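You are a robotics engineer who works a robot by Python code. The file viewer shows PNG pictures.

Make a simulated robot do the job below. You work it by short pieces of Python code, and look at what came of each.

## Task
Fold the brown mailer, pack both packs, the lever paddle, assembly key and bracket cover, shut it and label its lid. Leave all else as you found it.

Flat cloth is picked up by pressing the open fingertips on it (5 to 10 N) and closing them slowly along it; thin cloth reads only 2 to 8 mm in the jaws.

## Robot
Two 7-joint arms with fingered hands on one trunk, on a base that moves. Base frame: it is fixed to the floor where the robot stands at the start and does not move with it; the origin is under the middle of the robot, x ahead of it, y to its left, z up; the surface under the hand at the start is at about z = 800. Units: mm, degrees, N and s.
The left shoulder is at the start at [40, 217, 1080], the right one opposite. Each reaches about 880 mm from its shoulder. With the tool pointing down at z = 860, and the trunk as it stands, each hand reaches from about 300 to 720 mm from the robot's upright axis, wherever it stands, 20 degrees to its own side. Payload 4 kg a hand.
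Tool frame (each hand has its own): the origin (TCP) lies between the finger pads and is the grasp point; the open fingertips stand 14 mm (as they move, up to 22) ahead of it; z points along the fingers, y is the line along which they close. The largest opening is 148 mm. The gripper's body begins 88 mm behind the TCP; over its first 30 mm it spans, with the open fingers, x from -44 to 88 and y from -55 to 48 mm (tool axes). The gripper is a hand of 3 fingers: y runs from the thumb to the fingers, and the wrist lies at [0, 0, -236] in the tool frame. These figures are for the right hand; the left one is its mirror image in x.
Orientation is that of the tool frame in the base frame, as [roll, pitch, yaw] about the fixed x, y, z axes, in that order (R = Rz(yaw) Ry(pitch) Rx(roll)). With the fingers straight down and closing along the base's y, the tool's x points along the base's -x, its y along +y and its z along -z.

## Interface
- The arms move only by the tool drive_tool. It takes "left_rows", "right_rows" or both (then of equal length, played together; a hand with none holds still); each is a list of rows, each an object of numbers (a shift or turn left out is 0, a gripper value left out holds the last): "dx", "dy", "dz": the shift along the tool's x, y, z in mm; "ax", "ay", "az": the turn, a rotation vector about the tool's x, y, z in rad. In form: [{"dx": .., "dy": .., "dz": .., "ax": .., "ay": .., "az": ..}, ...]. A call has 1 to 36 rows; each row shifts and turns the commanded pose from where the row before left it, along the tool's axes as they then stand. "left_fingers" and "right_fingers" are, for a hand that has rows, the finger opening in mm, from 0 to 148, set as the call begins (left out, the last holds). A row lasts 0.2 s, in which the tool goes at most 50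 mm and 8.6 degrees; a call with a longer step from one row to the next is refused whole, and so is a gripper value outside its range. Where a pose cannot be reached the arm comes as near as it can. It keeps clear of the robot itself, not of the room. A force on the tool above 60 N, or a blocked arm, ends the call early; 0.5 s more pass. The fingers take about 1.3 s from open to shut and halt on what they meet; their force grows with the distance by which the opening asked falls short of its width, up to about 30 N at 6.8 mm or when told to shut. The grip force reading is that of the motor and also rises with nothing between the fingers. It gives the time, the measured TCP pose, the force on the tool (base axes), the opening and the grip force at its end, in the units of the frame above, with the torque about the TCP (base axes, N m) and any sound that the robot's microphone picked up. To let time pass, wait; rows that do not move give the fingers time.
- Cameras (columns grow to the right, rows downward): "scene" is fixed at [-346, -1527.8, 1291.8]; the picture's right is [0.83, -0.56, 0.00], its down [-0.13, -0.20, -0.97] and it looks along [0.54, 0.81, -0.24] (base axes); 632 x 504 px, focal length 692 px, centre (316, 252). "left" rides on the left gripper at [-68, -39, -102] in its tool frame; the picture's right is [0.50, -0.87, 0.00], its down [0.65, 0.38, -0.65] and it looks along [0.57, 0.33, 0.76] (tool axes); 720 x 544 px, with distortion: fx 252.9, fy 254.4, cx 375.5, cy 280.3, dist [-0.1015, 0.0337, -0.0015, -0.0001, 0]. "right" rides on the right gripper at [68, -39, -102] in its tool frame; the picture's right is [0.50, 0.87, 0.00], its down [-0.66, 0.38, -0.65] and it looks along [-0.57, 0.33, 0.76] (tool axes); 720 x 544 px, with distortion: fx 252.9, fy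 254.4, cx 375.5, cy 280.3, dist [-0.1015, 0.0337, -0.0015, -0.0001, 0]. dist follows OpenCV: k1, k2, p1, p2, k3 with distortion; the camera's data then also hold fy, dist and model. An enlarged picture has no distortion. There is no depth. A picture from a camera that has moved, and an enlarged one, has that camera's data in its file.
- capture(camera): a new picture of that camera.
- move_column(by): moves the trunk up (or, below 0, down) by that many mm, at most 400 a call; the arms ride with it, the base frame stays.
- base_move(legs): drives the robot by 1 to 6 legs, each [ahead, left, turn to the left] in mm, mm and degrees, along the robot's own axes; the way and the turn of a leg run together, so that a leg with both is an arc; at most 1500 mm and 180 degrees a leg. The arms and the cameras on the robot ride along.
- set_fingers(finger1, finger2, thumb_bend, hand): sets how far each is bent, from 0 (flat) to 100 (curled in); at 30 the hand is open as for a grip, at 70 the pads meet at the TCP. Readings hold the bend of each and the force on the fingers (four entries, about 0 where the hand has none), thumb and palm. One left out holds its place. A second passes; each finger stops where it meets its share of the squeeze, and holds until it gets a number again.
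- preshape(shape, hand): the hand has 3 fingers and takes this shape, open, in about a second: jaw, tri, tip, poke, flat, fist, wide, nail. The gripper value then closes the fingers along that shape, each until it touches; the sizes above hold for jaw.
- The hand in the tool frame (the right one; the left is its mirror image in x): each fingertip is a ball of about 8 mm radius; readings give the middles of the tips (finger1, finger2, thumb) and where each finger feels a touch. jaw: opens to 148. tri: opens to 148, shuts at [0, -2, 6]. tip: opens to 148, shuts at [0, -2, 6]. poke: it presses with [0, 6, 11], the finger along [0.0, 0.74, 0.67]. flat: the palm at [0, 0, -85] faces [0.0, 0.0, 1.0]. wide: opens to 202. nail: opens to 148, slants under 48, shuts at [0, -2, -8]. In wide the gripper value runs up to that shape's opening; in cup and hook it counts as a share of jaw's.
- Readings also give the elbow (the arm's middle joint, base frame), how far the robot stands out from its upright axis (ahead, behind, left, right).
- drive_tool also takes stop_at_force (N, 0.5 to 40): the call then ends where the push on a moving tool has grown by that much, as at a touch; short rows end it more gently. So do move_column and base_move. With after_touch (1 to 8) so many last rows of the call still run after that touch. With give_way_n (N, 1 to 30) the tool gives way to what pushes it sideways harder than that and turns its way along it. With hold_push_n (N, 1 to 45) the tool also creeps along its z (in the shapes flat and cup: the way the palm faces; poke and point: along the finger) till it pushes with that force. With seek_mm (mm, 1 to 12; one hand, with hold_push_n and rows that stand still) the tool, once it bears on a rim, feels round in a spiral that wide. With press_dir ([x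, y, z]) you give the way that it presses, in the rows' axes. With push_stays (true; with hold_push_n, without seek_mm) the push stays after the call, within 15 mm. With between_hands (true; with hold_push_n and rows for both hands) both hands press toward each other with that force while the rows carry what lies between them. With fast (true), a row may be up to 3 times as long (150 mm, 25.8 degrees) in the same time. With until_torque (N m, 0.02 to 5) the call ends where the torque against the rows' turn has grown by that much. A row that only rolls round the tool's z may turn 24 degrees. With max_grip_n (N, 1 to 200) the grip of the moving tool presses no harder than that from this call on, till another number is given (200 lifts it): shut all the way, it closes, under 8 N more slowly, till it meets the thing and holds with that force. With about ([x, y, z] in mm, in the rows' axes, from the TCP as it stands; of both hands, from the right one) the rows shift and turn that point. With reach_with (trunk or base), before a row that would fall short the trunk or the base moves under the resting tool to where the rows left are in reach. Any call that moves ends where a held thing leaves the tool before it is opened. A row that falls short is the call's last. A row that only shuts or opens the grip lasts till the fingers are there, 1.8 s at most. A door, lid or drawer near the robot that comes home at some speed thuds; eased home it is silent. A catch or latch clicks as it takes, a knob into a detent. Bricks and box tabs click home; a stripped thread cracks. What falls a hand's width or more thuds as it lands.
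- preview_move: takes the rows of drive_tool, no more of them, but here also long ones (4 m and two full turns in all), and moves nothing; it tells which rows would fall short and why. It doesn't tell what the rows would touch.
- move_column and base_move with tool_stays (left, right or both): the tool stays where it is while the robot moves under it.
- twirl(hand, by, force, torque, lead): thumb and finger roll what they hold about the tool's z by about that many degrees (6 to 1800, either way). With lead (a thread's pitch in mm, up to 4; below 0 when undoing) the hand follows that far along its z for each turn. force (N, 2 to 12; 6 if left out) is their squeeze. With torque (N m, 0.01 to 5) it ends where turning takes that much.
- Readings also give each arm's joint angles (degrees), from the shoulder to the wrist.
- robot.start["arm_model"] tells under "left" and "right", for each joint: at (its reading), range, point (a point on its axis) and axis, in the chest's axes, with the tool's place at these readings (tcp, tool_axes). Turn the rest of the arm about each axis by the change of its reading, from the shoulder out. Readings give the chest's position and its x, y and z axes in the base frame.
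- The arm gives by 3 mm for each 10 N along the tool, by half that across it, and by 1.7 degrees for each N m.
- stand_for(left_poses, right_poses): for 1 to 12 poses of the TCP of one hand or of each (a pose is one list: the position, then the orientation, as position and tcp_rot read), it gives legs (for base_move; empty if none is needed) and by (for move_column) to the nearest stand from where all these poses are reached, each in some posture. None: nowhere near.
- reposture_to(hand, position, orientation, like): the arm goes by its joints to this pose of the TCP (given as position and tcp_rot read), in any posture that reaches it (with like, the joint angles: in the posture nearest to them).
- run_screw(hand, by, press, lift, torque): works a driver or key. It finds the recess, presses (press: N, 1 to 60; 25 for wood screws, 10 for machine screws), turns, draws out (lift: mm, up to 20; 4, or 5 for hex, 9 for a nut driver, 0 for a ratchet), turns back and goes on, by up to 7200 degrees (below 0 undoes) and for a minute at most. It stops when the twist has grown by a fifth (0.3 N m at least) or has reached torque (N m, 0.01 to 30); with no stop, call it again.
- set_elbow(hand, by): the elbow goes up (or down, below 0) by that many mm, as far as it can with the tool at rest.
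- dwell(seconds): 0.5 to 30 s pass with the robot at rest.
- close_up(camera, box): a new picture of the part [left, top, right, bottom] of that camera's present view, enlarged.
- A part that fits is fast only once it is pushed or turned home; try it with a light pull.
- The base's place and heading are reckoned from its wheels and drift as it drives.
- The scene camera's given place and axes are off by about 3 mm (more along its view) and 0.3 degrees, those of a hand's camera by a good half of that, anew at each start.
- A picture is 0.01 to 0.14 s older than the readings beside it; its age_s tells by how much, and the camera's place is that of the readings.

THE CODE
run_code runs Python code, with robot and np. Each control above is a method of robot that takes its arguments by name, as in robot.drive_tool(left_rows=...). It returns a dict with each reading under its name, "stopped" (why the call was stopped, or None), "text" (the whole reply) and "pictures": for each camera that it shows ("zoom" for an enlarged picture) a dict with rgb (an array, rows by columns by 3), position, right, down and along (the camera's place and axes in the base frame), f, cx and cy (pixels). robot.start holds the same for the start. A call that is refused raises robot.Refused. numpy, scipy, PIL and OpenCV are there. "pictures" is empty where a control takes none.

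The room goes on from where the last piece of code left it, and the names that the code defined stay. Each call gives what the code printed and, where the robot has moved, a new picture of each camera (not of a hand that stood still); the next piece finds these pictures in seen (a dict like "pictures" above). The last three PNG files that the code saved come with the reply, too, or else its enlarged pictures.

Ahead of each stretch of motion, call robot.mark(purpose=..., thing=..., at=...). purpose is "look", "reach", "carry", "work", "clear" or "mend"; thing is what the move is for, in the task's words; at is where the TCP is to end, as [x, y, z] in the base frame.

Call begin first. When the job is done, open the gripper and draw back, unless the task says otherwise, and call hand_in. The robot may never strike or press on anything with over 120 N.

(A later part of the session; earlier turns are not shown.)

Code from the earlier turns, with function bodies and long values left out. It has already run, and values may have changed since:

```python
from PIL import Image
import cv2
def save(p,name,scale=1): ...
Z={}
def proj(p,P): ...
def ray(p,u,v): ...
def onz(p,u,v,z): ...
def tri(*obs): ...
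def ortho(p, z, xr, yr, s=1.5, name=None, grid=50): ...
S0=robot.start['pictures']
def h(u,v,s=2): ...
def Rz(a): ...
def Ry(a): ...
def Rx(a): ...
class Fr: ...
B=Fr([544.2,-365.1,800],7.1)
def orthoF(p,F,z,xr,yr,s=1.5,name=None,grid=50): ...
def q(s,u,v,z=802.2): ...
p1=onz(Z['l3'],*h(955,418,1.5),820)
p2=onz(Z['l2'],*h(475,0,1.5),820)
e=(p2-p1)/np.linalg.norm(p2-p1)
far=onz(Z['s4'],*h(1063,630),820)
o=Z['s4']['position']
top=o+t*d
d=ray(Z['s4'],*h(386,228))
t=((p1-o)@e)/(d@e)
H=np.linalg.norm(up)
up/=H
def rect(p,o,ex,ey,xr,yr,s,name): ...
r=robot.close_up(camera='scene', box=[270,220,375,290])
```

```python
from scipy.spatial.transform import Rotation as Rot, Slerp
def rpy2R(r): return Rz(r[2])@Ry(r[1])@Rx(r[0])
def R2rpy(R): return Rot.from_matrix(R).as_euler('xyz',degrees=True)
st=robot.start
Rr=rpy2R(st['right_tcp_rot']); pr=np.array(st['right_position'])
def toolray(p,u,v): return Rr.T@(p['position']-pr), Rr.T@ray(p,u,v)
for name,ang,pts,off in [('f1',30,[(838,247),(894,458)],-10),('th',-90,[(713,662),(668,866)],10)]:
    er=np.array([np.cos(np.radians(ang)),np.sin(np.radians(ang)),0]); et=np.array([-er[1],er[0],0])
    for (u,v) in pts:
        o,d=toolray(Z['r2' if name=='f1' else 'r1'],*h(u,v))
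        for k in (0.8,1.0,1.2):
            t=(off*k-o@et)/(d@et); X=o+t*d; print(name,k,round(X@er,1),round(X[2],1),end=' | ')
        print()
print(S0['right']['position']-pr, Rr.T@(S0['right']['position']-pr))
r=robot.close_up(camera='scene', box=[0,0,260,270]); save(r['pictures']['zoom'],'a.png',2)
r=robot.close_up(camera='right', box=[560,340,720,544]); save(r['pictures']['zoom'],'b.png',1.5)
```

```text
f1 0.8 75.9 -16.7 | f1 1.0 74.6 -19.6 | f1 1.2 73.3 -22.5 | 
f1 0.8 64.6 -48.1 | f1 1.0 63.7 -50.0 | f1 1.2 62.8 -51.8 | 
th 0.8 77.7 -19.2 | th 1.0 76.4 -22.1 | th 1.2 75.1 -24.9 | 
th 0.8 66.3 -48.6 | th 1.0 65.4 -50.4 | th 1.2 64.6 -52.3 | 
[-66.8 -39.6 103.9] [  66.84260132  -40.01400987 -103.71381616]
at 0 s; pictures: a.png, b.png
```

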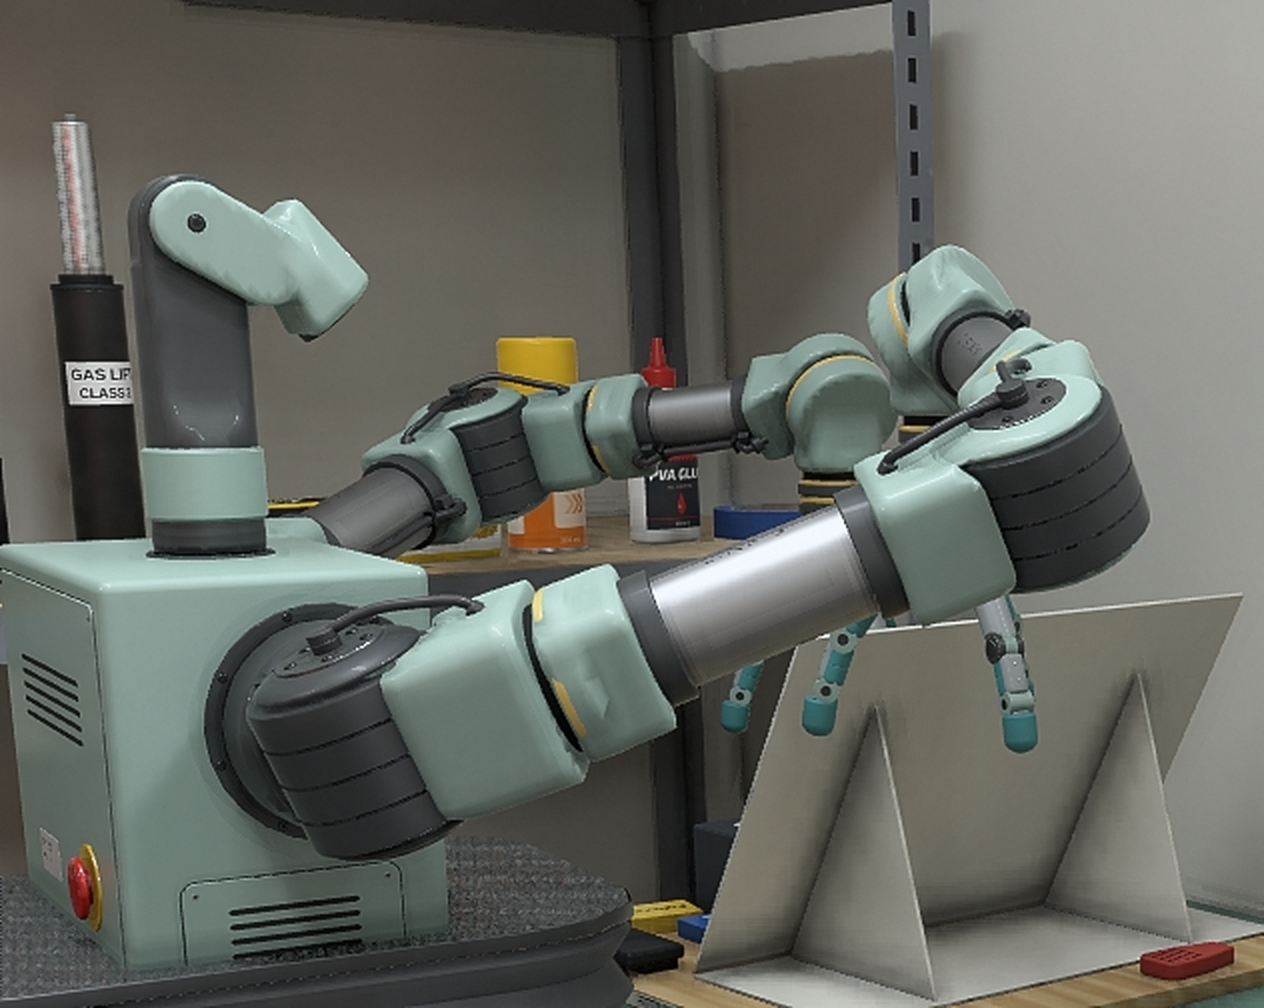

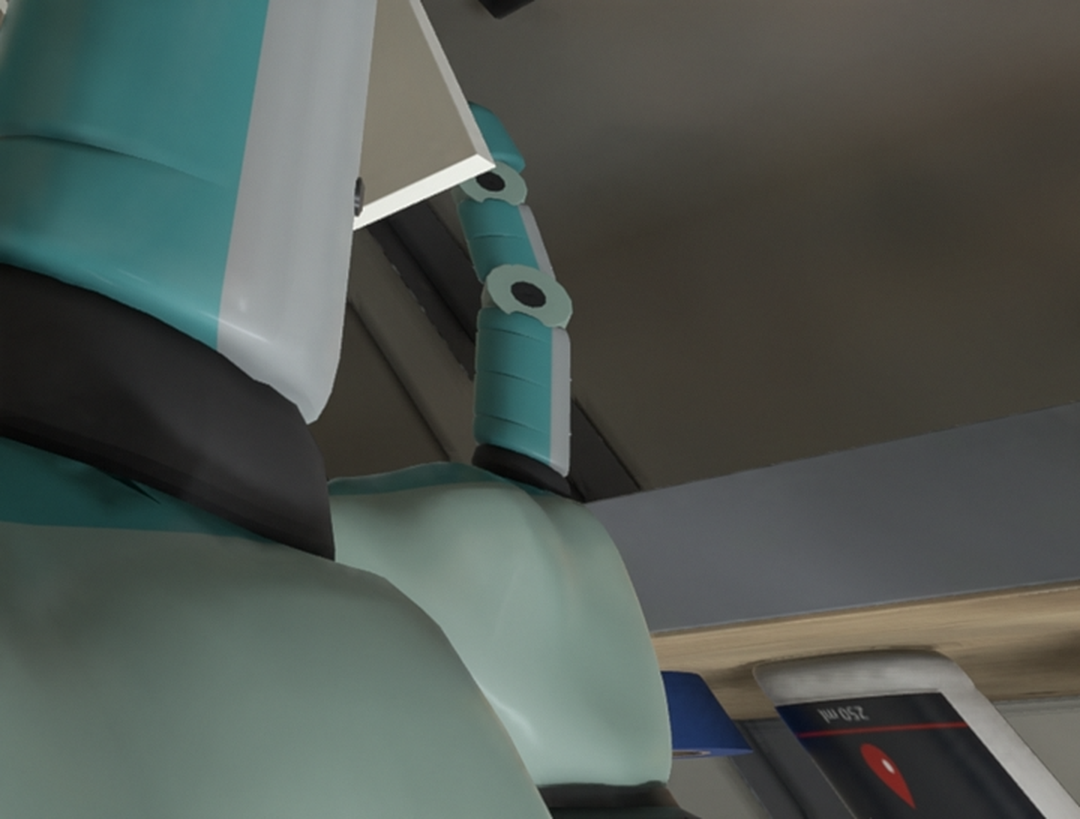

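```python
lib=r'''
AM=robot.start['arm_model']
def rv(v): return Rot.from_rotvec(v).as_matrix()
def fk(side,q):
    m=AM[side]; R=np.eye(3); t=np.zeros(3); pts=[]; axs=[]
    for i in range(7):
        a=np.array(m['axis'][i]); a=a/np.linalg.norm(a); p=np.array(m['point'][i])
        pts.append(R@p+t); axs.append(R@a)
        Ri=rv(a*np.radians(q[i]-m['at'][i])); t=R@(p-Ri@p)+t; R=R@Ri
    return R@np.array(m['tcp'])+t, R@np.array(m['tool_axes']).T, np.array(pts), np.array(axs)
def ik(side,p,R,q0,it=60):
    q=np.array(q0,float); lo,hi=np.array(AM[side]['range']).T; mid=(lo+hi)/2
    for k in range(it):
        pp,RR,pts,axs=fk(side,q)
        e=np.r_[(p-pp)/300,Rot.from_matrix(R@RR.T).as_rotvec()]
        if np.linalg.norm(e)<2e-4: break
        J=np.vstack([np.cross(axs,pp-pts).T/300,axs.T])
        W=np.diag(np.clip(np.minimum(q-lo,hi-q)/25,0.05,1))
        dq=W@J.T@np.linalg.solve(J@W@J.T+1e-4*np.eye(6),e)
        dq*=min(1,0.25/np.abs(dq).max())
        q=np.clip(q+np.degrees(dq),lo+1,hi-1)
    pp,RR,pts,axs=fk(side,q)
    return q,np.linalg.norm(p-pp),np.degrees(np.linalg.norm(Rot.from_matrix(R@RR.T).as_rotvec())),pts
FA=[30,150,-90]
def r_of(w): return 8+74*w/148
def finger_pts(r):
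    b=np.array([33.,-92]); j3=np.array([r,-16.]); L1,L2=57,34
    d=j3-b; D=min(np.linalg.norm(d),L1+L2-0.3); a=np.arctan2(d[0],d[1]); be=np.arccos((L1*L1+D*D-L2*L2)/(2*L1*D))
    j2=b+L1*np.array([np.sin(a+be),np.cos(a+be)])
    return [b,j2,j3,np.array([r,6.])]
def hand_spheres(side,w):
    ws=[w]*3 if np.isscalar(w) else w; S=[]; N=[]
    sx=1 if side=='right' else -1
    for i,(a,wi) in enumerate(zip(FA,ws)):
        er=np.array([sx*np.cos(np.radians(a)),np.sin(np.radians(a)),0]); P=finger_pts(r_of(wi)); rad=[12,11,9.5,8]
        for k in range(3):
            for t in np.linspace(0,1,[7,5,4][k])[(0 if k==0 else 1):]:
                q=P[k]*(1-t)+P[k+1]*t; S.append([*(er*q[0]+[0,0,q[1]]),rad[k]*(1-t)+rad[k+1]*t]); N.append(['f1','f2','th'][i]+['p','m','d'][k])
    for a in range(0,360,30):
        for z in (-100,-115,-130):
            S.append([35*np.cos(np.radians(a)),35*np.sin(np.radians(a)),z,13]); N.append('body')
    S.append([0,0,-110,25]); N.append('body')
    for z in (-160,-190): S.append([0,0,z,42]); N.append('wrist')
    S.append([0,0,-236,55]); N.append('wrist')
    S.append([sx*72,-41,-110,20]); N.append('cam'); S.append([sx*55,-32,-125,20]); N.append('cam')
    return np.array(S),N
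def hand_world(side,p,R,w):
    S,N=hand_spheres(side,w); return S[:,:3]@R.T+p,S[:,3],N
# mailer: panels as flat polygons (u,v) with hinge chains
def mir(P): return [(u,-v) for u,v in P]
def sym(P): return P+mir(P)[::-1]
PAN={'floor':(None,None,sym([(-74,115),(74,115)])),
 'front':('floor',((-74,0),(0,1)),sym([(-141,112.5),(-74,112.5)])),
 'back':('floor',((74,0),(0,-1)),sym([(74,112.5),(142,112.5)])),
 'lid':('back',((142,0),(0,-1)),sym([(142,104),(286,104)])),
 'tuck':('lid',((286,0),(0,-1)),sym([(286,99),(330,99),(343,92),(348,80)]))}
for s,n in((1,'L'),(-1,'R')):
    f=(lambda P:P) if s==1 else mir
    PAN['fe'+n]=('front',((0,112.5*s),(s,0)),f([(-76,112.5),(-139,112.5),(-136,156),(-123,182),(-76,182)]))
    PAN['be'+n]=('back',((0,112.5*s),(s,0)),f([(77,112.5),(141,112.5),(138,157),(125,182),(77,182)]))
    PAN['out'+n]=('floor',((0,115*s),(s,0)),f([(-75,115),(-75,183),(76,183),(76,115)]))
    PAN['sp'+n]=('out'+n,((0,183*s),(s,0)),f([(-71,183),(-71,189.5),(71,189.5),(71,183)]))
    PAN['in'+n]=('sp'+n,((0,189.5*s),(s,0)),f([(-71,189.5),(-68,256),(68,256),(71,189.5)]))
    PAN['dust'+n]=('lid',((0,104*s),(s,0)),f([(144,104),(148,120),(160,136),(182,152),(206,163),(260,163),(279,104)]))
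def panel_T(ang):
    T={}
    for n,(par,hg,poly) in PAN.items():
        if par is None: T[n]=(np.eye(3),np.zeros(3)); continue
        Rp,tp=T[par]; o=np.array([*hg[0],1.4]); a=np.array([*hg[1],0.]); Ri=rv(a*np.radians(ang.get(n,0)))
        T[n]=(Rp@Ri,Rp@(o-Ri@o)+tp)
    return T
def ppt(ang,n,u,v,z=1.4):
    R,t=panel_T(ang)[n]; return R@np.array([u,v,z])+t
def poly_dist(P,poly):
    poly=np.array(poly,float); A=poly; Bq=np.roll(poly,-1,0); E=Bq-A
    D=P[:,None,:]-A[None]; t=np.clip((D*E).sum(-1)/(E*E).sum(-1),0,1); d=np.linalg.norm(D-t[...,None]*E,axis=-1).min(1)
    cr=E[None,:,0]*D[...,1]-E[None,:,1]*D[...,0]; ins=(cr>=0).all(1)|(cr<=0).all(1)
    return np.where(ins,0,d)
def clear(side,p,R,w,ang,edgeR=None,edgeF=-146,lim=8):
    C,rad,N=hand_world(side,p,R,w); T=panel_T(ang); out={}
    for n,(par,hg,poly) in PAN.items():
        Rp,tp=T[n]; L=(C-tp)@Rp; d=np.hypot(poly_dist(L[:,:2],poly),L[:,2]-1.4)-1.4-rad; i=d.argmin()
        if d[i]<lim: out[n]=(round(float(d[i]),1),N[i])
    dz=np.maximum(C[:,2],0); du=np.maximum(edgeF-C[:,0],0); dv=np.maximum((edgeR if edgeR is not None else -1e4)-C[:,1],0)
    d=np.sqrt(dz**2+du**2+dv**2)-rad; i=d.argmin()
    if d[i]<lim: out['table']=(round(float(d[i]),1),N[i])
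    return out
def hh(pl,Rl,wl,pr,Rr,wr):
    a,ra,Na=hand_world('left',pl,Rl,wl); b,rb,Nb=hand_world('right',pr,Rr,wr)
    D=np.linalg.norm(a[:,None]-b[None],axis=-1)-ra[:,None]-rb[None]; i,j=np.unravel_index(D.argmin(),D.shape); return round(float(D[i,j]),1),Na[i],Nb[j]
R0=np.diag([-1.,1,-1])
def ori(az,tilt,roll):
    # tool z leans by tilt from straight down toward azimuth az (0=+u, 90=+v); roll is the turn about the upright before leaning
    ax=np.array([np.sin(np.radians(az)),-np.cos(np.radians(az)),0]); return rv(ax*np.radians(tilt))@Rz(roll)@R0
def tip(side,i,w):
    sx=1 if side=='right' else -1; r=r_of(w); a=np.radians(FA[i]); return np.array([sx*r*np.cos(a),r*np.sin(a),6])
def overlay(p,F,ang,name=None,hands=(),scale=2,only=None):
    im=cv2.resize(p['rgb'].astype(np.uint8),None,fx=scale,fy=scale,interpolation=cv2.INTER_CUBIC); T=panel_T(ang)
    for n,(par,hg,poly) in PAN.items():
        if only and n not in only: continue
        R,t=T[n]; P=np.array([[u,v,1.4] for u,v in poly]+[[*poly[0],1.4]]); P=np.vstack([np.linspace(P[i],P[i+1],8) for i in range(len(P)-1)])
        uv=proj(p,F.w(P@R.T+t))
        for a,b in zip(uv[:-1],uv[1:]):
            if np.isfinite(a).all() and np.isfinite(b).all() and np.abs(np.r_[a,b]).max()<3000:
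                cv2.line(im,tuple(int(x) for x in (a+.5)*scale),tuple(int(x) for x in (b+.5)*scale),(255,0,255),1,cv2.LINE_AA)
    for side,pp,R,w in hands:
        C,rad,N=hand_world(side,pp,R,w); uv=proj(p,C)
        for c,r_,x in zip(C,rad,uv):
            if np.isfinite(x).all() and np.abs(x).max()<3000: cv2.circle(im,tuple(int(k) for k in (x+.5)*scale),int(r_*p['f']*scale/((c-p['position'])@p['along'])),(255,255,0),1)
    if name: Image.fromarray(im).save(name)
    return im
'''
exec(lib)
for s in('left','right'):
    p,R,pts,ax=fk(s,st[s+'_joint angles']); print(p,np.linalg.norm(pts[5]-pts[1]),np.linalg.norm(pts[3]-pts[1]),np.linalg.norm(pts[5]-pts[3]))
overlay(Z['s3'],B,{},'a.png',hands=[('right',pr,Rr,148),('left',np.array(st['left_position']),rpy2R(st['left_tcp_rot']),148)])
overlay(Z['s5'],B,{'front':90,'back':90,'feR':90,'beR':90,'outR':90,'spR':90,'inR':45,'dustL':90,'tuck':90},'b.png')
d=ray(Z['s4'],*h(160,700)); o=Z['s4']['position']; print('bellows',np.cross(d[:2]/np.linalg.norm(d[:2]),-o[:2]))
```

```text
[531.99267033 240.8074717  -78.63530222] 519.3520177214367 366.46365574844845 279.42614090220854
[ 427.91457887 -113.64591599  -25.82215676] 455.2061946618079 366.4706001138079 279.3895850676502
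bellows 245.70414134789712
at 0 s; pictures: a.png, b.png
```

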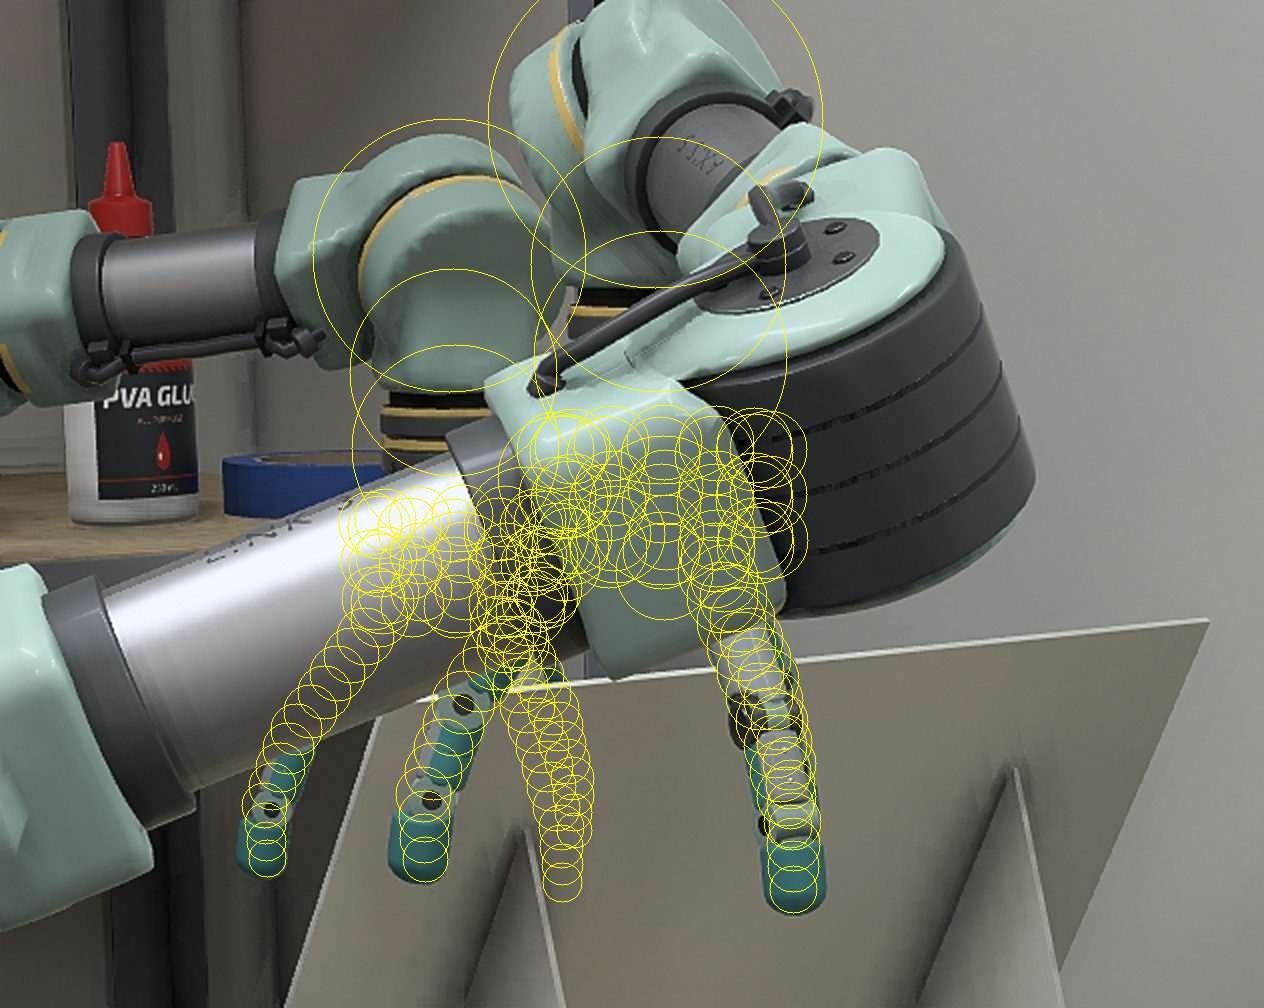

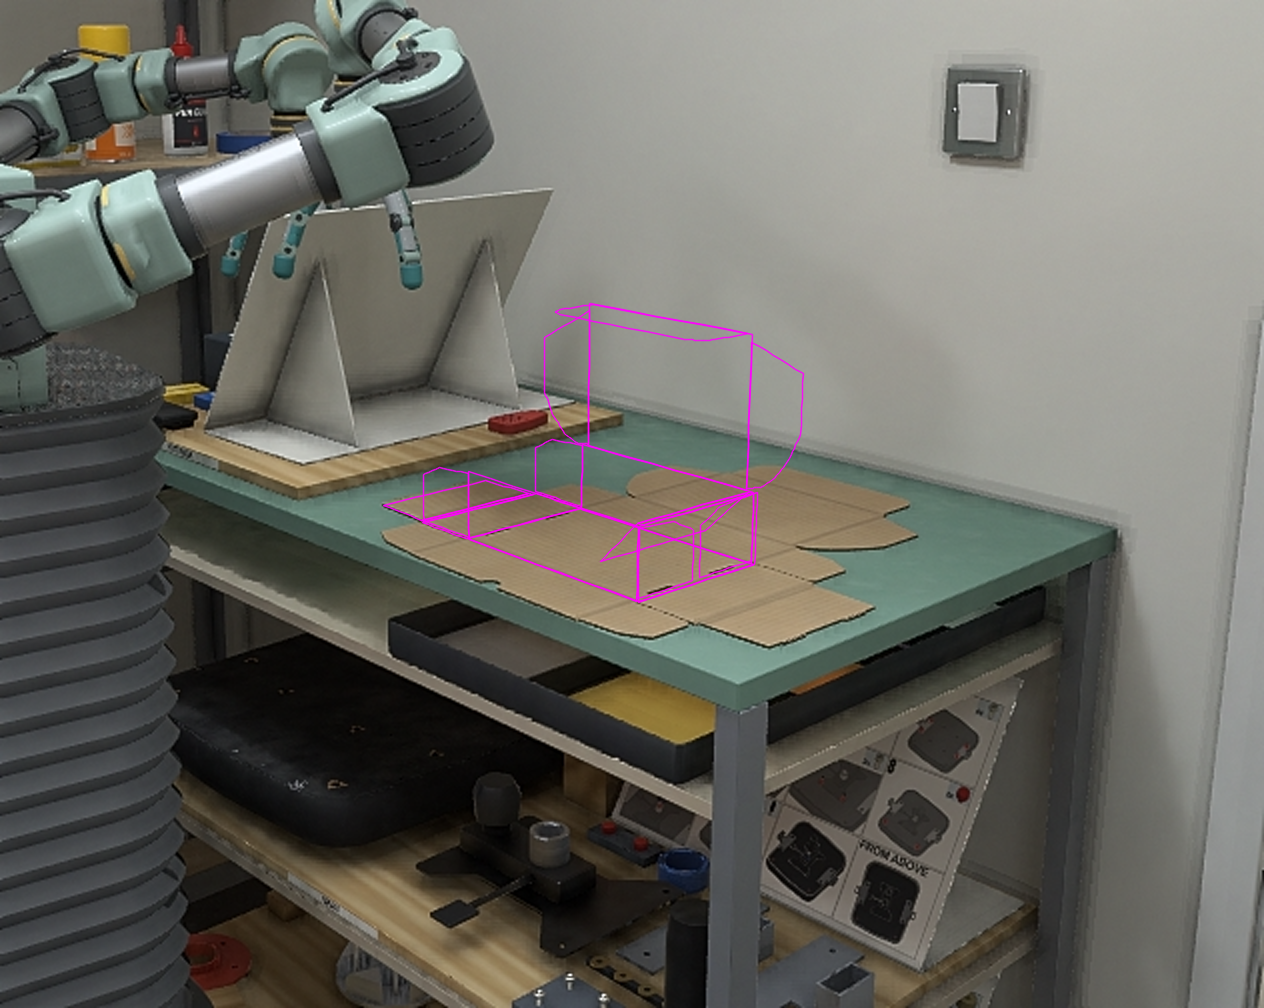

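```python
def wall_ball(which,th,rho=52,v=-100,off=10.5):
    t=np.radians(th); s=1 if which=='back' else -1
    return np.array([s*(74+rho*np.cos(t)+off*np.sin(t)),v,1.4+rho*np.sin(t)-off*np.cos(t)])
def chest_of(u,v,z=280): return np.array([u+9,v,z])
def track(side,poses,chest,q0):
    q=np.array(q0,float); out=[]
    for p,R in poses:
        q,ep,er,pts=ik(side,p-chest,R,q); out.append((q.copy(),ep,er,pts+chest))
    return out
def interp(p0,R0_,p1,R1,n):
    sl=Slerp([0,1],Rot.from_matrix([R0_,R1])); return [(p0+(p1-p0)*t,sl(t).as_matrix()) for t in np.linspace(0,1,n+1)[1:]]
np.set_printoptions(suppress=True,precision=1,linewidth=200)
CH=chest_of(-490,-20)
pS=np.array([428,-114,-26.])+CH
for which,fi,roll,w in [('front',1,0,100),('front',1,0,60),('back',1,120,100),('back',1,-240,100),('back',2,-120,100),('back',2,-100,100),('back',1,100,100),('back',0,0,100)]:
    print(which,fi,roll,w)
    poses=[]
    for th in (-5,15,45,90,125):
        tilt=np.interp(th,[0,45,125],[90,85,65]); R=ori(90,tilt,0)@Rz(roll*-1); p=wall_ball(which,th)-R@tip('right',fi,w); poses.append((p,R))
    way=[(pS+(poses[0][0]-pS)*t,ori(90,90*t,0)@Rz(-roll*t)) for t in np.linspace(0,1,20)]
    tr=track('right',way+poses,CH,st['right_joint angles'])[-5:]
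    for th,(p,R),t in zip((-5,15,45,90,125),poses,tr):
        print('  ',th,t[0].round(0),round(t[1]),round(t[2]),clear('right',p,R,w,{which:max(th,0)},edgeR=-85))
```

```text
front 1 0 100
   -5 [  4.  47. -35. 107. -61.  63.  63.] 0 0 {'front': (4.7, 'f2d'), 'feR': (-3.1, 'f2p'), 'table': (7.0, 'f2d')}
   15 [  4.  49. -35. 112. -62.  59.  69.] 0 0 {'front': (-0.1, 'f2d'), 'feR': (-11.4, 'f2p'), 'table': (7.7, 'f2d')}
   45 [  8.  52. -35. 117. -64.  55.  78.] 0 0 {'front': (-0.6, 'f2d'), 'feR': (-11.5, 'f2m')}
   90 [ 23.  56. -42. 121. -75.  54.  98.] 0 0 {'front': (0.2, 'f2d'), 'feR': (-5.7, 'f2m')}
   125 [ 34.  56. -48. 118. -84.  59. 108.] 0 0 {'front': (1.1, 'f2d'), 'feR': (3.7, 'f2d')}
front 1 0 60
   -5 [  6.  46. -35. 107. -62.  64.  66.] 0 0 {'front': (4.7, 'f2d'), 'feR': (-8.5, 'f2p'), 'table': (7.0, 'f2d')}
   15 [  7.  48. -34. 111. -63.  60.  71.] 0 0 {'front': (-0.1, 'f2d'), 'feR': (-12.2, 'f2p'), 'table': (7.7, 'f2d')}
   45 [ 11.  51. -35. 116. -65.  57.  81.] 0 0 {'front': (-0.6, 'f2d'), 'feR': (-10.6, 'f2p')}
   90 [ 26.  55. -42. 119. -76.  56. 100.] 0 0 {'front': (0.2, 'f2d'), 'feR': (-8.1, 'f2m')}
   125 [ 37.  54. -48. 116. -85.  61. 108.] 0 0 {'floor': (5.7, 'thd'), 'front': (1.1, 'f2d'), 'feR': (0.7, 'thp'), 'outR': (-1.3, 'thp'), 'spR': (2.9, 'thp'), 'inR': (4.4, 'thp')}
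back 1 120 100
   -5 [ 63.  12. -63.   7. -59. 111. -91.] 62 7 {'back': (4.7, 'f2d'), 'lid': (5.5, 'thd'), 'beR': (-3.1, 'f2p'), 'dustR': (-3.1, 'thp'), 'table': (7.0, 'f2d')}
   15 [ 65.  12. -65.   7. -59. 111. -89.] 53 6 {'back': (-0.1, 'f2d'), 'beR': (-11.4, 'f2p'), 'table': (7.7, 'f2d')}
   45 [ 67.  12. -68.   7. -61. 112. -88.] 30 3 {'back': (-0.6, 'f2d'), 'beR': (-11.5, 'f2m')}
   90 [  68.   -1. -108.    3.  -74.  163. -129.] 159 39 {'back': (0.2, 'f2d'), 'lid': (7.8, 'f2d'), 'beR': (-6.9, 'f2m'), 'dustR': (5.6, 'f2m')}
   125 [  62.    4. -138.    3.  -73.  163. -158.] 204 50 {'back': (1.1, 'f2d'), 'beR': (3.7, 'f2d')}
back 1 -240 100
   -5 [  42.  -22.   73.   88. -163.  156.  171.] 238 124 {'back': (4.7, 'f2d'), 'lid': (5.5, 'thd'), 'beR': (-3.1, 'f2p'), 'dustR': (-3.1, 'thp'), 'table': (7.0, 'f2d')}
   15 [  42.  -22.   71.   90. -163.  159.  171.] 242 126 {'back': (-0.1, 'f2d'), 'beR': (-11.4, 'f2p'), 'table': (7.7, 'f2d')}
   45 [  41.  -22.   67.   96. -163.  163.  171.] 240 128 {'back': (-0.6, 'f2d'), 'beR': (-11.5, 'f2m')}
   90 [  35.  -22.   54.  110. -163.  163.  171.] 226 133 {'back': (0.2, 'f2d'), 'lid': (7.8, 'f2d'), 'beR': (-6.9, 'f2m'), 'dustR': (5.6, 'f2m')}
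   125 [  29.  -22.   46.  121. -163.  163.  171.] 225 136 {'back': (1.1, 'f2d'), 'beR': (3.7, 'f2d')}
back 2 -120 100
   -5 [ 63.  12. -51.   5. -72. 112. 148.] 59 7 {'back': (4.7, 'thd'), 'lid': (5.5, 'f1d'), 'beR': (-3.1, 'thp'), 'dustR': (-3.1, 'f1p'), 'table': (7.0, 'thd')}
   15 [ 64.  12. -51.   5. -74. 113. 150.] 50 6 {'back': (-0.1, 'thd'), 'beR': (-11.4, 'thp'), 'table': (7.7, 'thd')}
   45 [ 67.  12. -52.   5. -78. 114. 152.] 27 3 {'back': (-0.6, 'thd'), 'beR': (-11.5, 'thm')}
   90 [  69.   -2. -102.    3.  -80.  163.  110.] 156 39 {'back': (0.2, 'thd'), 'lid': (7.8, 'thd'), 'beR': (-6.9, 'thm'), 'dustR': (5.6, 'thm')}
   125 [  62.    4. -138.    3.  -73.  163.   82.] 204 50 {'back': (1.1, 'thd'), 'beR': (3.7, 'thd')}
back 2 -100 100
   -5 [ 65.  12. -62.   5. -60. 112. 130.] 60 7 {'back': (4.7, 'thd'), 'beR': (0.6, 'thp'), 'dustR': (6.3, 'f1p'), 'table': (7.0, 'thd')}
   15 [ 67.  12. -65.   5. -60. 112. 131.] 51 6 {'back': (-0.1, 'thd'), 'lid': (-7.6, 'f1d'), 'beR': (-8.2, 'thp'), 'dustR': (-10.6, 'f1m'), 'table': (7.7, 'thd')}
   45 [ 69.  12. -69.   5. -61. 113. 133.] 29 3 {'back': (-0.6, 'thd'), 'beR': (-11.3, 'thm')}
   90 [  70.   -2. -108.    3.  -75.  163.   93.] 158 39 {'back': (0.2, 'thd'), 'lid': (7.8, 'thd'), 'beR': (-9.5, 'thm'), 'dustR': (6.3, 'thm')}
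   125 [  64.    3. -138.    3.  -73.  163.   65.] 203 50 {'back': (1.1, 'thd'), 'beR': (3.7, 'thd')}
back 1 100 100
   -5 [ 59.  16. -61.  17. -57. 103. -67.] 53 6 {'back': (4.7, 'f2d'), 'beR': (-6.1, 'f2p'), 'table': (7.0, 'f2d')}
   15 [ 61.  16. -63.  17. -57. 103. -65.] 44 5 {'back': (-0.1, 'f2d'), 'beR': (-11.1, 'f2p'), 'table': (7.7, 'f2d')}
   45 [ 63.  17. -67.  17. -59. 104. -63.] 22 3 {'back': (-0.6, 'f2d'), 'beR': (-11.3, 'f2m')}
   90 [ 63.  30. -69.  48. -61.  85. -40.] 0 0 {'back': (0.2, 'f2d'), 'lid': (7.8, 'f2d'), 'beR': (-4.7, 'f2m'), 'dustR': (4.5, 'f2m')}
   125 [ 63.  38. -72.  67. -65.  74. -25.] 0 0 {'back': (1.1, 'f2d'), 'beR': (3.7, 'f2d'), 'spR': (5.5, 'f1p'), 'inR': (-9.0, 'f1p')}
back 0 0 100
   -5 [ 64.  12. -63.   5. -59. 112.  28.] 62 7 {'back': (4.7, 'f1d'), 'lid': (5.5, 'f2d'), 'beR': (-3.1, 'f1p'), 'dustR': (-3.1, 'f2p'), 'table': (7.0, 'f1d')}
   15 [ 65.  12. -65.   5. -60. 112.  30.] 53 6 {'back': (-0.1, 'f1d'), 'beR': (-11.4, 'f1p'), 'table': (7.7, 'f1d')}
   45 [ 67.  12. -69.   5. -61. 113.  31.] 30 3 {'back': (-0.6, 'f1d'), 'beR': (-11.5, 'f1m')}
   90 [  68.   -1. -108.    3.  -74.  163.   -9.] 159 39 {'back': (0.2, 'f1d'), 'lid': (7.8, 'f1d'), 'beR': (-6.9, 'f1m'), 'inR': (-4.1, 'cam'), 'dustR': (5.6, 'f1m')}
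   125 [  62.    4. -138.    3.  -73.  163.  -38.] 204 50 {'back': (1.1, 'f1d'), 'beR': (3.7, 'f1d')}
at 0 s; pictures: none, as the robot has not moved
```

```python
lib2=r'''
LAST=dict(robot.start); CMD={}
def meas(side,r=None):
    r=r or LAST; return np.array(r[side+'_position'],float),rpy2R(r[side+'_tcp_rot'])
def sync(*sides):
    for s in sides or ('left','right'): CMD[s]=meas(s)
def note(r):
    for k,v in r.items():
        if k!='pictures': LAST[k]=v
    return r
def dense(way,round_=0):
    P=[way[0][0]]; Rs=[way[0][1]]
    for (p0,Ra),(p1,Rb) in zip(way[:-1],way[1:]):
        n=max(1,int(max(np.linalg.norm(p1-p0)/1.0,np.degrees(Rot.from_matrix(Ra.T@Rb).magnitude())/0.5)))
        for p,R in interp(p0,Ra,p1,Rb,n): P.append(p); Rs.append(R)
    P=np.array(P)
    if round_ and len(P)>3:
        k=min(int(round_),len(P)-1); Q=np.vstack([2*P[0]-P[k:0:-1],P,2*P[-1]-P[-2:-k-2:-1]]); ker=np.hanning(2*k+3)[1:-1]; ker/=ker.sum()
        P=np.stack([np.convolve(Q[:,i],ker,'valid') for i in range(3)],1)
    return P,Rot.from_matrix(np.array(Rs))
def cost(P,Rs,v,a):
    ds=np.maximum(np.linalg.norm(np.diff(P,axis=0),axis=1)/v,np.degrees((Rs[:-1].inv()*Rs[1:]).magnitude())/a)+1e-9
    return np.r_[0,np.cumsum(ds)]
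def prof(N,ease):
    w=np.ones(N)
    if ease and N>=5: w[0]=w[-1]=0.4; w[1]=w[-2]=0.8
    return np.cumsum(w)/w.sum()
def plan(ways,v=40,a=8,round_=0,ease=True,n=0):
    D={}; N=n
    for s,way in ways.items():
        P,Rs=dense([CMD[s]]+[(np.array(p,float),R) for p,R in way],round_); c=cost(P,Rs,v[s] if isinstance(v,dict) else v,a); D[s]=(P,Rs,c)
        k=int(np.ceil(c[-1])); 
        if ease and k>=3: k=int(np.ceil(c[-1]+1.6))
        N=max(N,k,1)
    out={}
    for s,(P,Rs,c) in D.items():
        t=np.clip(prof(N,ease)*c[-1],0,c[-1]); sl=Slerp(c,Rs)
        out[s]=[(np.array([np.interp(x,c,P[:,i]) for i in range(3)]),sl(x).as_matrix()) for x in t]
    return out
def torows(start,poses):
    p0,Ra=start; rows=[]
    for p,R in poses:
        d=Ra.T@(p-p0); w=Rot.from_matrix(Ra.T@R).as_rotvec()
        rows.append(dict(zip(('dx','dy','dz','ax','ay','az'),[round(float(x),5) for x in (*d,*w)]))); p0,Ra=p,R
    return rows
def brief(r,F=None):
    print('t',r.get('time_s'),'stopped:',r.get('stopped'))
    for s in('left','right'):
        p,R=meas(s); c=CMD.get(s)
        print(' ',s,'pos',p,('box '+str(F.l(p))) if F else '','err',(p-c[0]) if c else '',round(float(np.degrees(Rot.from_matrix(R@c[1].T).magnitude())),1) if c else '','F',LAST[s+'_ft_force'],'T',LAST[s+'_ft_torque'],'w',LAST[s+'_grip_width'],'g',LAST[s+'_grasp_force'],'ff',LAST[s+'_finger forces'])
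    known=('time_s','left_','right_','trunk','robot x','stands','chest','at ')
    for l in r['text'].split('\n'):
        if not l.startswith(known) or 'touch' in l or 'sound' in l: print('  |',l)
def run(pl,wl=None,wr=None,F=None,quiet=False,**kw):
    N=len(next(iter(pl.values()))); k=int(np.ceil(N/36)); edges=np.linspace(0,N,k+1).round().astype(int)
    for i0,i1 in zip(edges[:-1],edges[1:]):
        args=dict(kw)
        for s in pl: args[s+'_rows']=torows(CMD[s],pl[s][i0:i1])
        if wl is not None and i0==0: args['left_fingers']=wl
        if wr is not None and i0==0: args['right_fingers']=wr
        r=note(robot.drive_tool(**args))
        for s in pl: CMD[s]=pl[s][i1-1]
        if r['stopped']: break
    if not quiet or r['stopped']: brief(r,F)
    if r['stopped'] or 'hold_push_n' in kw:
        sync(*pl.keys())
    return r
def pre(pl):
    N=len(next(iter(pl.values()))); idx=np.unique(np.linspace(0,N-1,min(N,36)).round().astype(int))
    r=robot.preview_move(**{s+'_rows':torows(CMD[s],[pl[s][i] for i in idx]) for s in pl}); print(N,'rows; preview:',r['text'][:900])
def W(F,p,R): return F.w(p),F.R@R
def cap(c): return robot.capture(camera=c)['pictures'][c]
def zoom(c,box): return robot.close_up(camera=c,box=[int(x) for x in box])['pictures']['zoom']
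'''
exec(lib2); sync()
pL,RL=CMD['left']
way=[(pL+np.array([-25,0,70]),Rz(85)@R0),(np.array([487,215,1125.]),Rz(170)@R0)]
pl=plan({'left':way},round_=40); pre(pl)
robot.mark(purpose='reach',thing='brown mailer',at=[487,215,1125])
r=run(pl,wl=10); print(r['text'])
```

```text
23 rows; preview: every row is in reach
left fingertips at the last pose, as now bent (base frame): [[409.0, 186.0, 1120.0], [548.0, 161.0, 1120.0], [500.0, 294.0, 1120.0]]
t 5.9 stopped: None
  left pos [ 487.   213.4 1125.4]  err [ 0.  -1.6  0.4] 0.2 F [0.0, 0.1, 0.2] T [0.0, 0.01, -0.03] w 9.1 g 0.0 ff [0.0, 0.0, 0.0, 0.0, 0.0, 0.1]
  right pos [ 437.8 -113.8 1048.7]  err [-0.1  0.  -0.1] 0.1 F [-0.3, -0.9, 0.1] T [0.0, 0.02, -0.02] w 148.2 g 0.1 ff [0.0, 0.1, 0.0, 0.0, 0.0, 0.0]
  | left joints allow a turn about the tool's z of: [250.0, -110.0]
time_s: 5.9
left_position: [487.0, 213.4, 1125.4]
left_tcp_rot: [179.8, 0.1, -10.0]
left_ft_force: [0.0, 0.1, 0.2]
left_ft_torque: [0.0, 0.01, -0.03]
left_grip_width: 9.1
left_grasp_force: 0.0
left_shape: jaw
left_bend: [67.0, 67.0, 68.0]
left_finger forces: [0.0, 0.0, 0.0, 0.0, 0.0, 0.1]
left_fingertips: [[-11.2, 7.6, 6.2], [11.7, 6.0, 6.7], [-0.5, -13.2, 6.3]]
left_joint angles: [121.9, 35.0, -88.5, 83.3, -123.3, 145.6, 75.4]
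left_elbow: [307.1, 401.2, 1250.2]
right_position: [437.8, -113.8, 1048.7]
right_tcp_rot: [-179.9, -0.2, 179.8]
right_ft_force: [-0.3, -0.9, 0.1]
right_ft_torque: [0.0, 0.02, -0.02]
right_grip_width: 148.2
right_grasp_force: 0.1
right_shape: jaw
right_bend: [30.0, 30.0, 30.0]
right_finger forces: [0.0, 0.1, 0.0, 0.0, 0.0, 0.0]
right_fingertips: [[70.5, 40.6, 5.7], [-71.4, 41.0, 6.6], [-0.3, -81.6, 6.3]]
right_joint angles: [111.9, 29.1, -81.7, 102.3, -114.0, 130.5, 120.3]
right_elbow: [347.8, -368.4, 1208.5]
left joints allow a turn about the tool's z of: [250.0, -110.0]
trunk travel left (down, up): [-250.0, 256.0]
robot x, y, heading: [-3.5, -0.0, -0.1]
stands out: [539.0, 276.0, 471.0, 433.0]
chest position: [4.6, 0.1, 1079.6]
chest axes: [[1.0, 0.0, -0.0046], [0.0, 1.0, -0.0003], [0.0046, 0.0003, 1.0]]
at 6 s; pictures: scene, left
```

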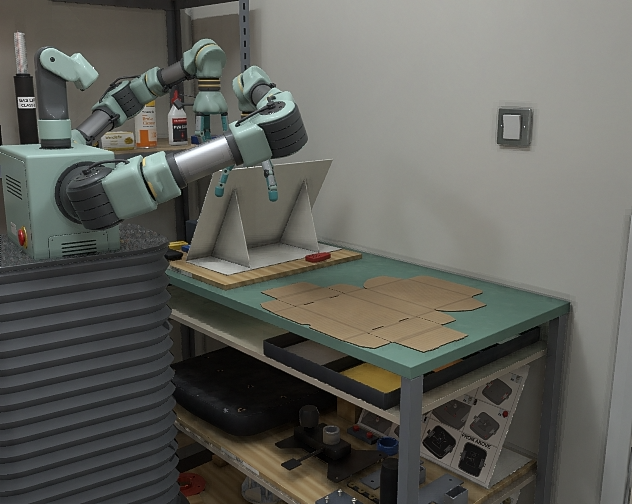

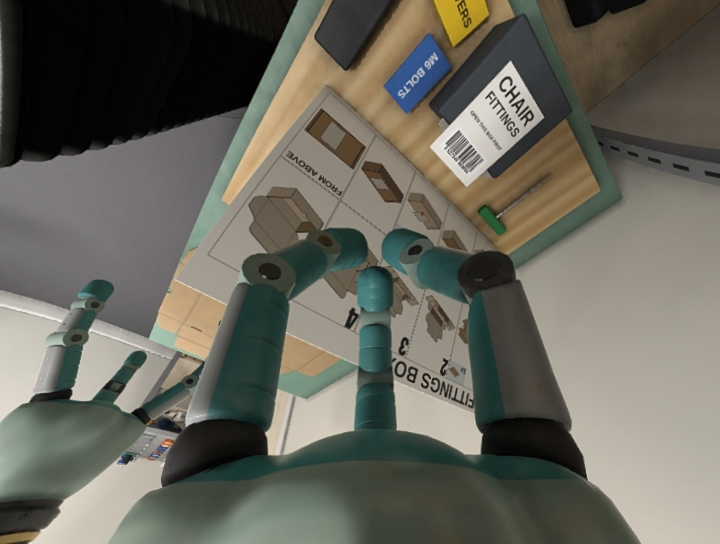

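```python
P1=seen['left']
Z['m1']=zoom('left',[300,0,520,166]); save(Z['m1'],'a.png',1.5)
Z['m2']=zoom('left',[400,80,620,246]); save(Z['m2'],'b.png',1.5)
Z['m3']=zoom('left',[170,80,530,420]); rect(Z['m3'],p1,-e,up,(-440,20),(-10,320),3,'c.png')
Z['m4']=zoom('left',[400,0,620,200])
Z['m5']=zoom('left',[0,260,260,544])
Z['s8']=zoom('scene',[150,30,280,180])
```

```text
at 6 s; pictures: a.png, b.png, c.png
```

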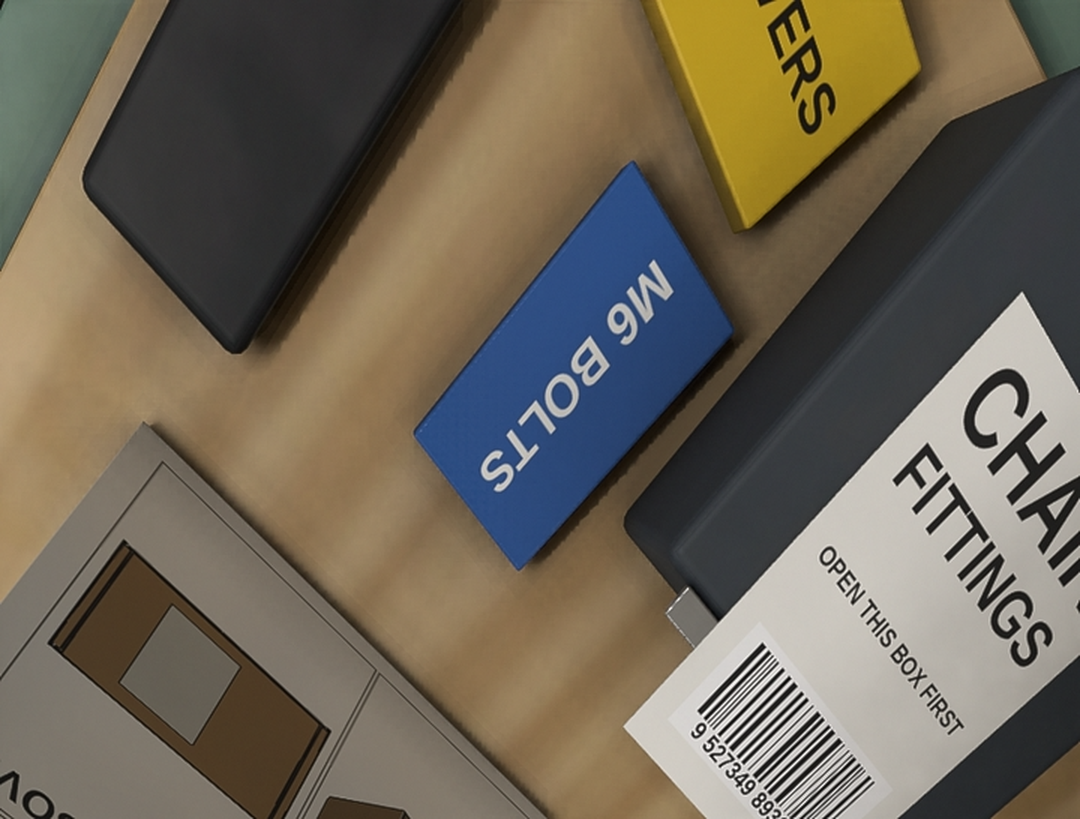

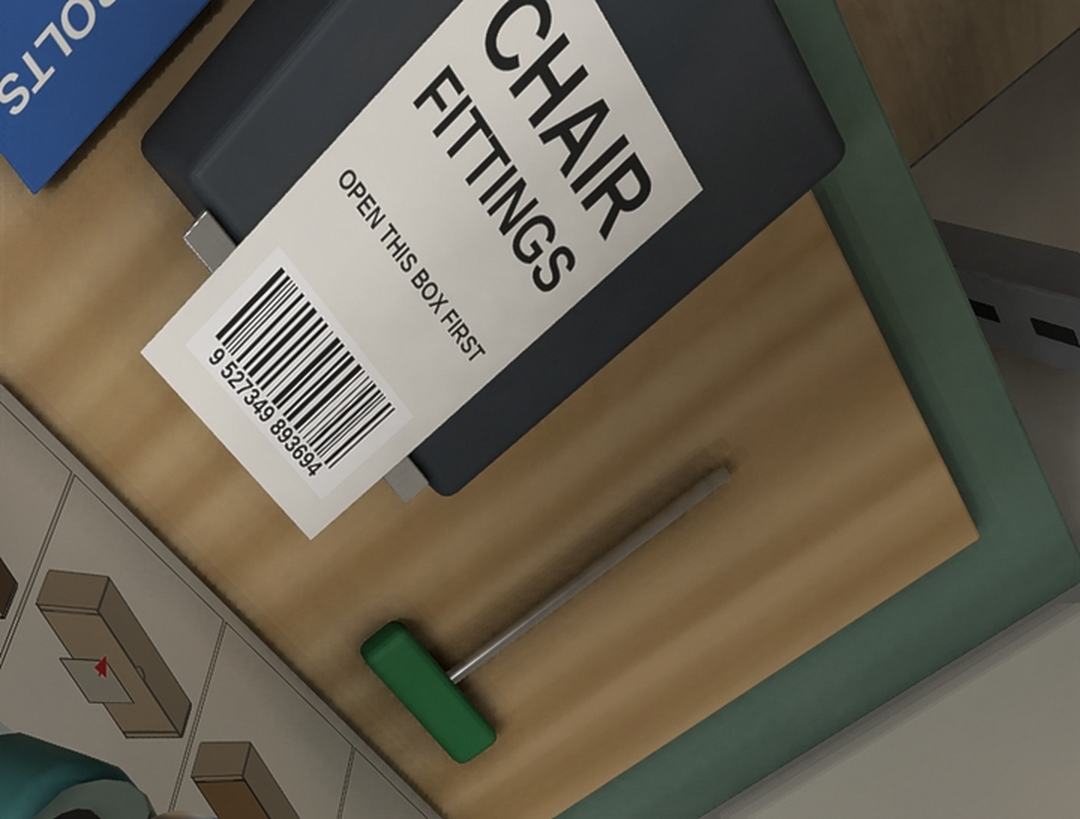

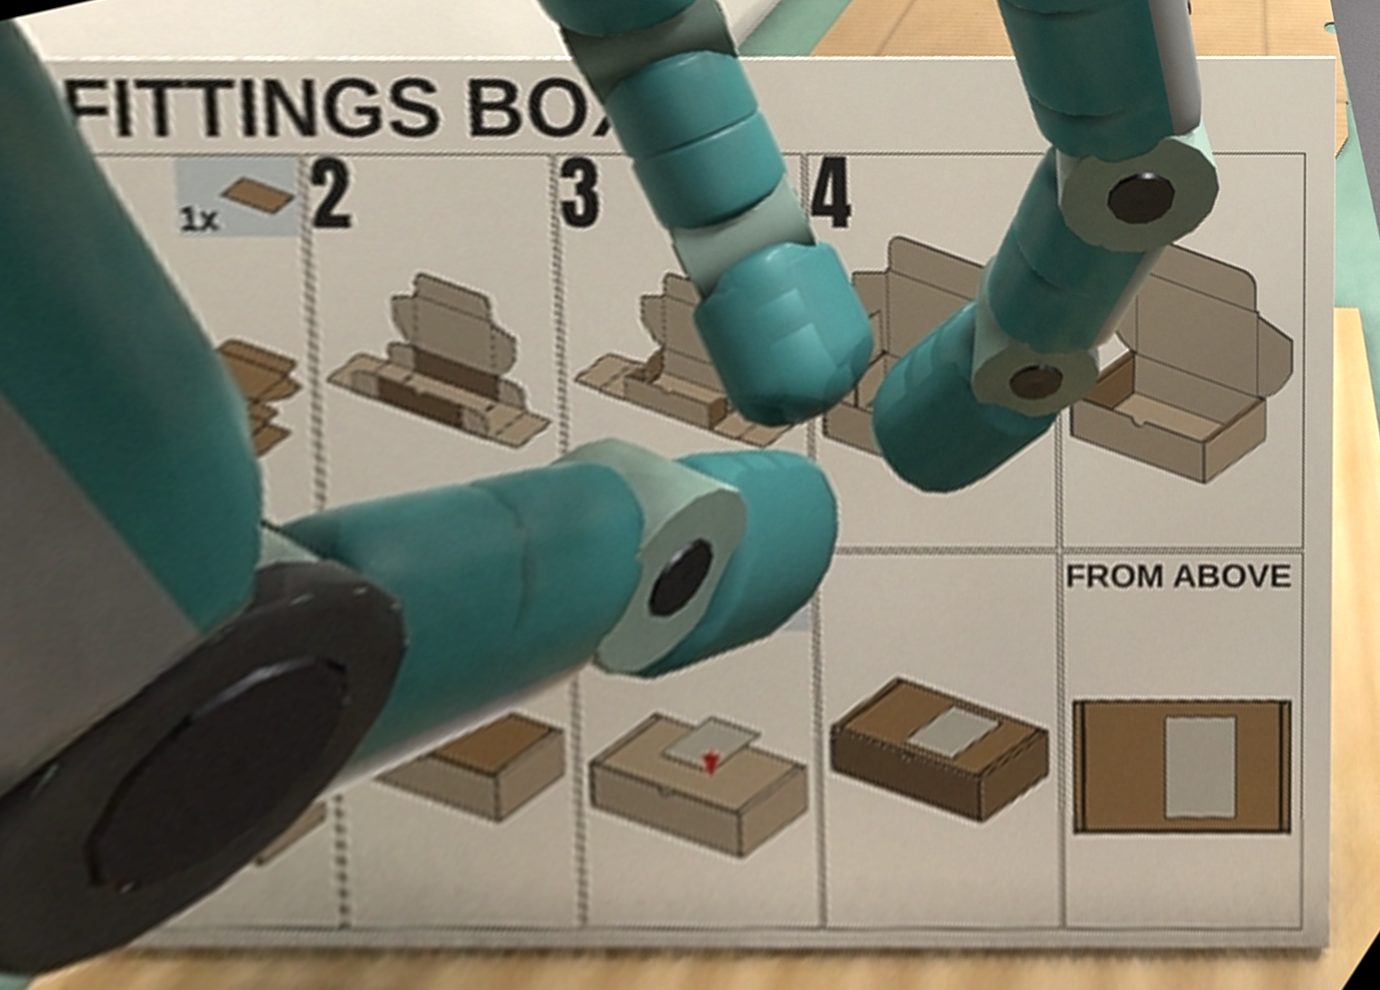

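```python
save(Z['m5'],'a.png',1.5); save(Z['s8'],'b.png',2); overlay(Z['s8'],B,{},'c.png',hands=[('left',*meas('left'),9)],only=['x'])
```

```text
at 6 s; pictures: a.png, b.png, c.png
```

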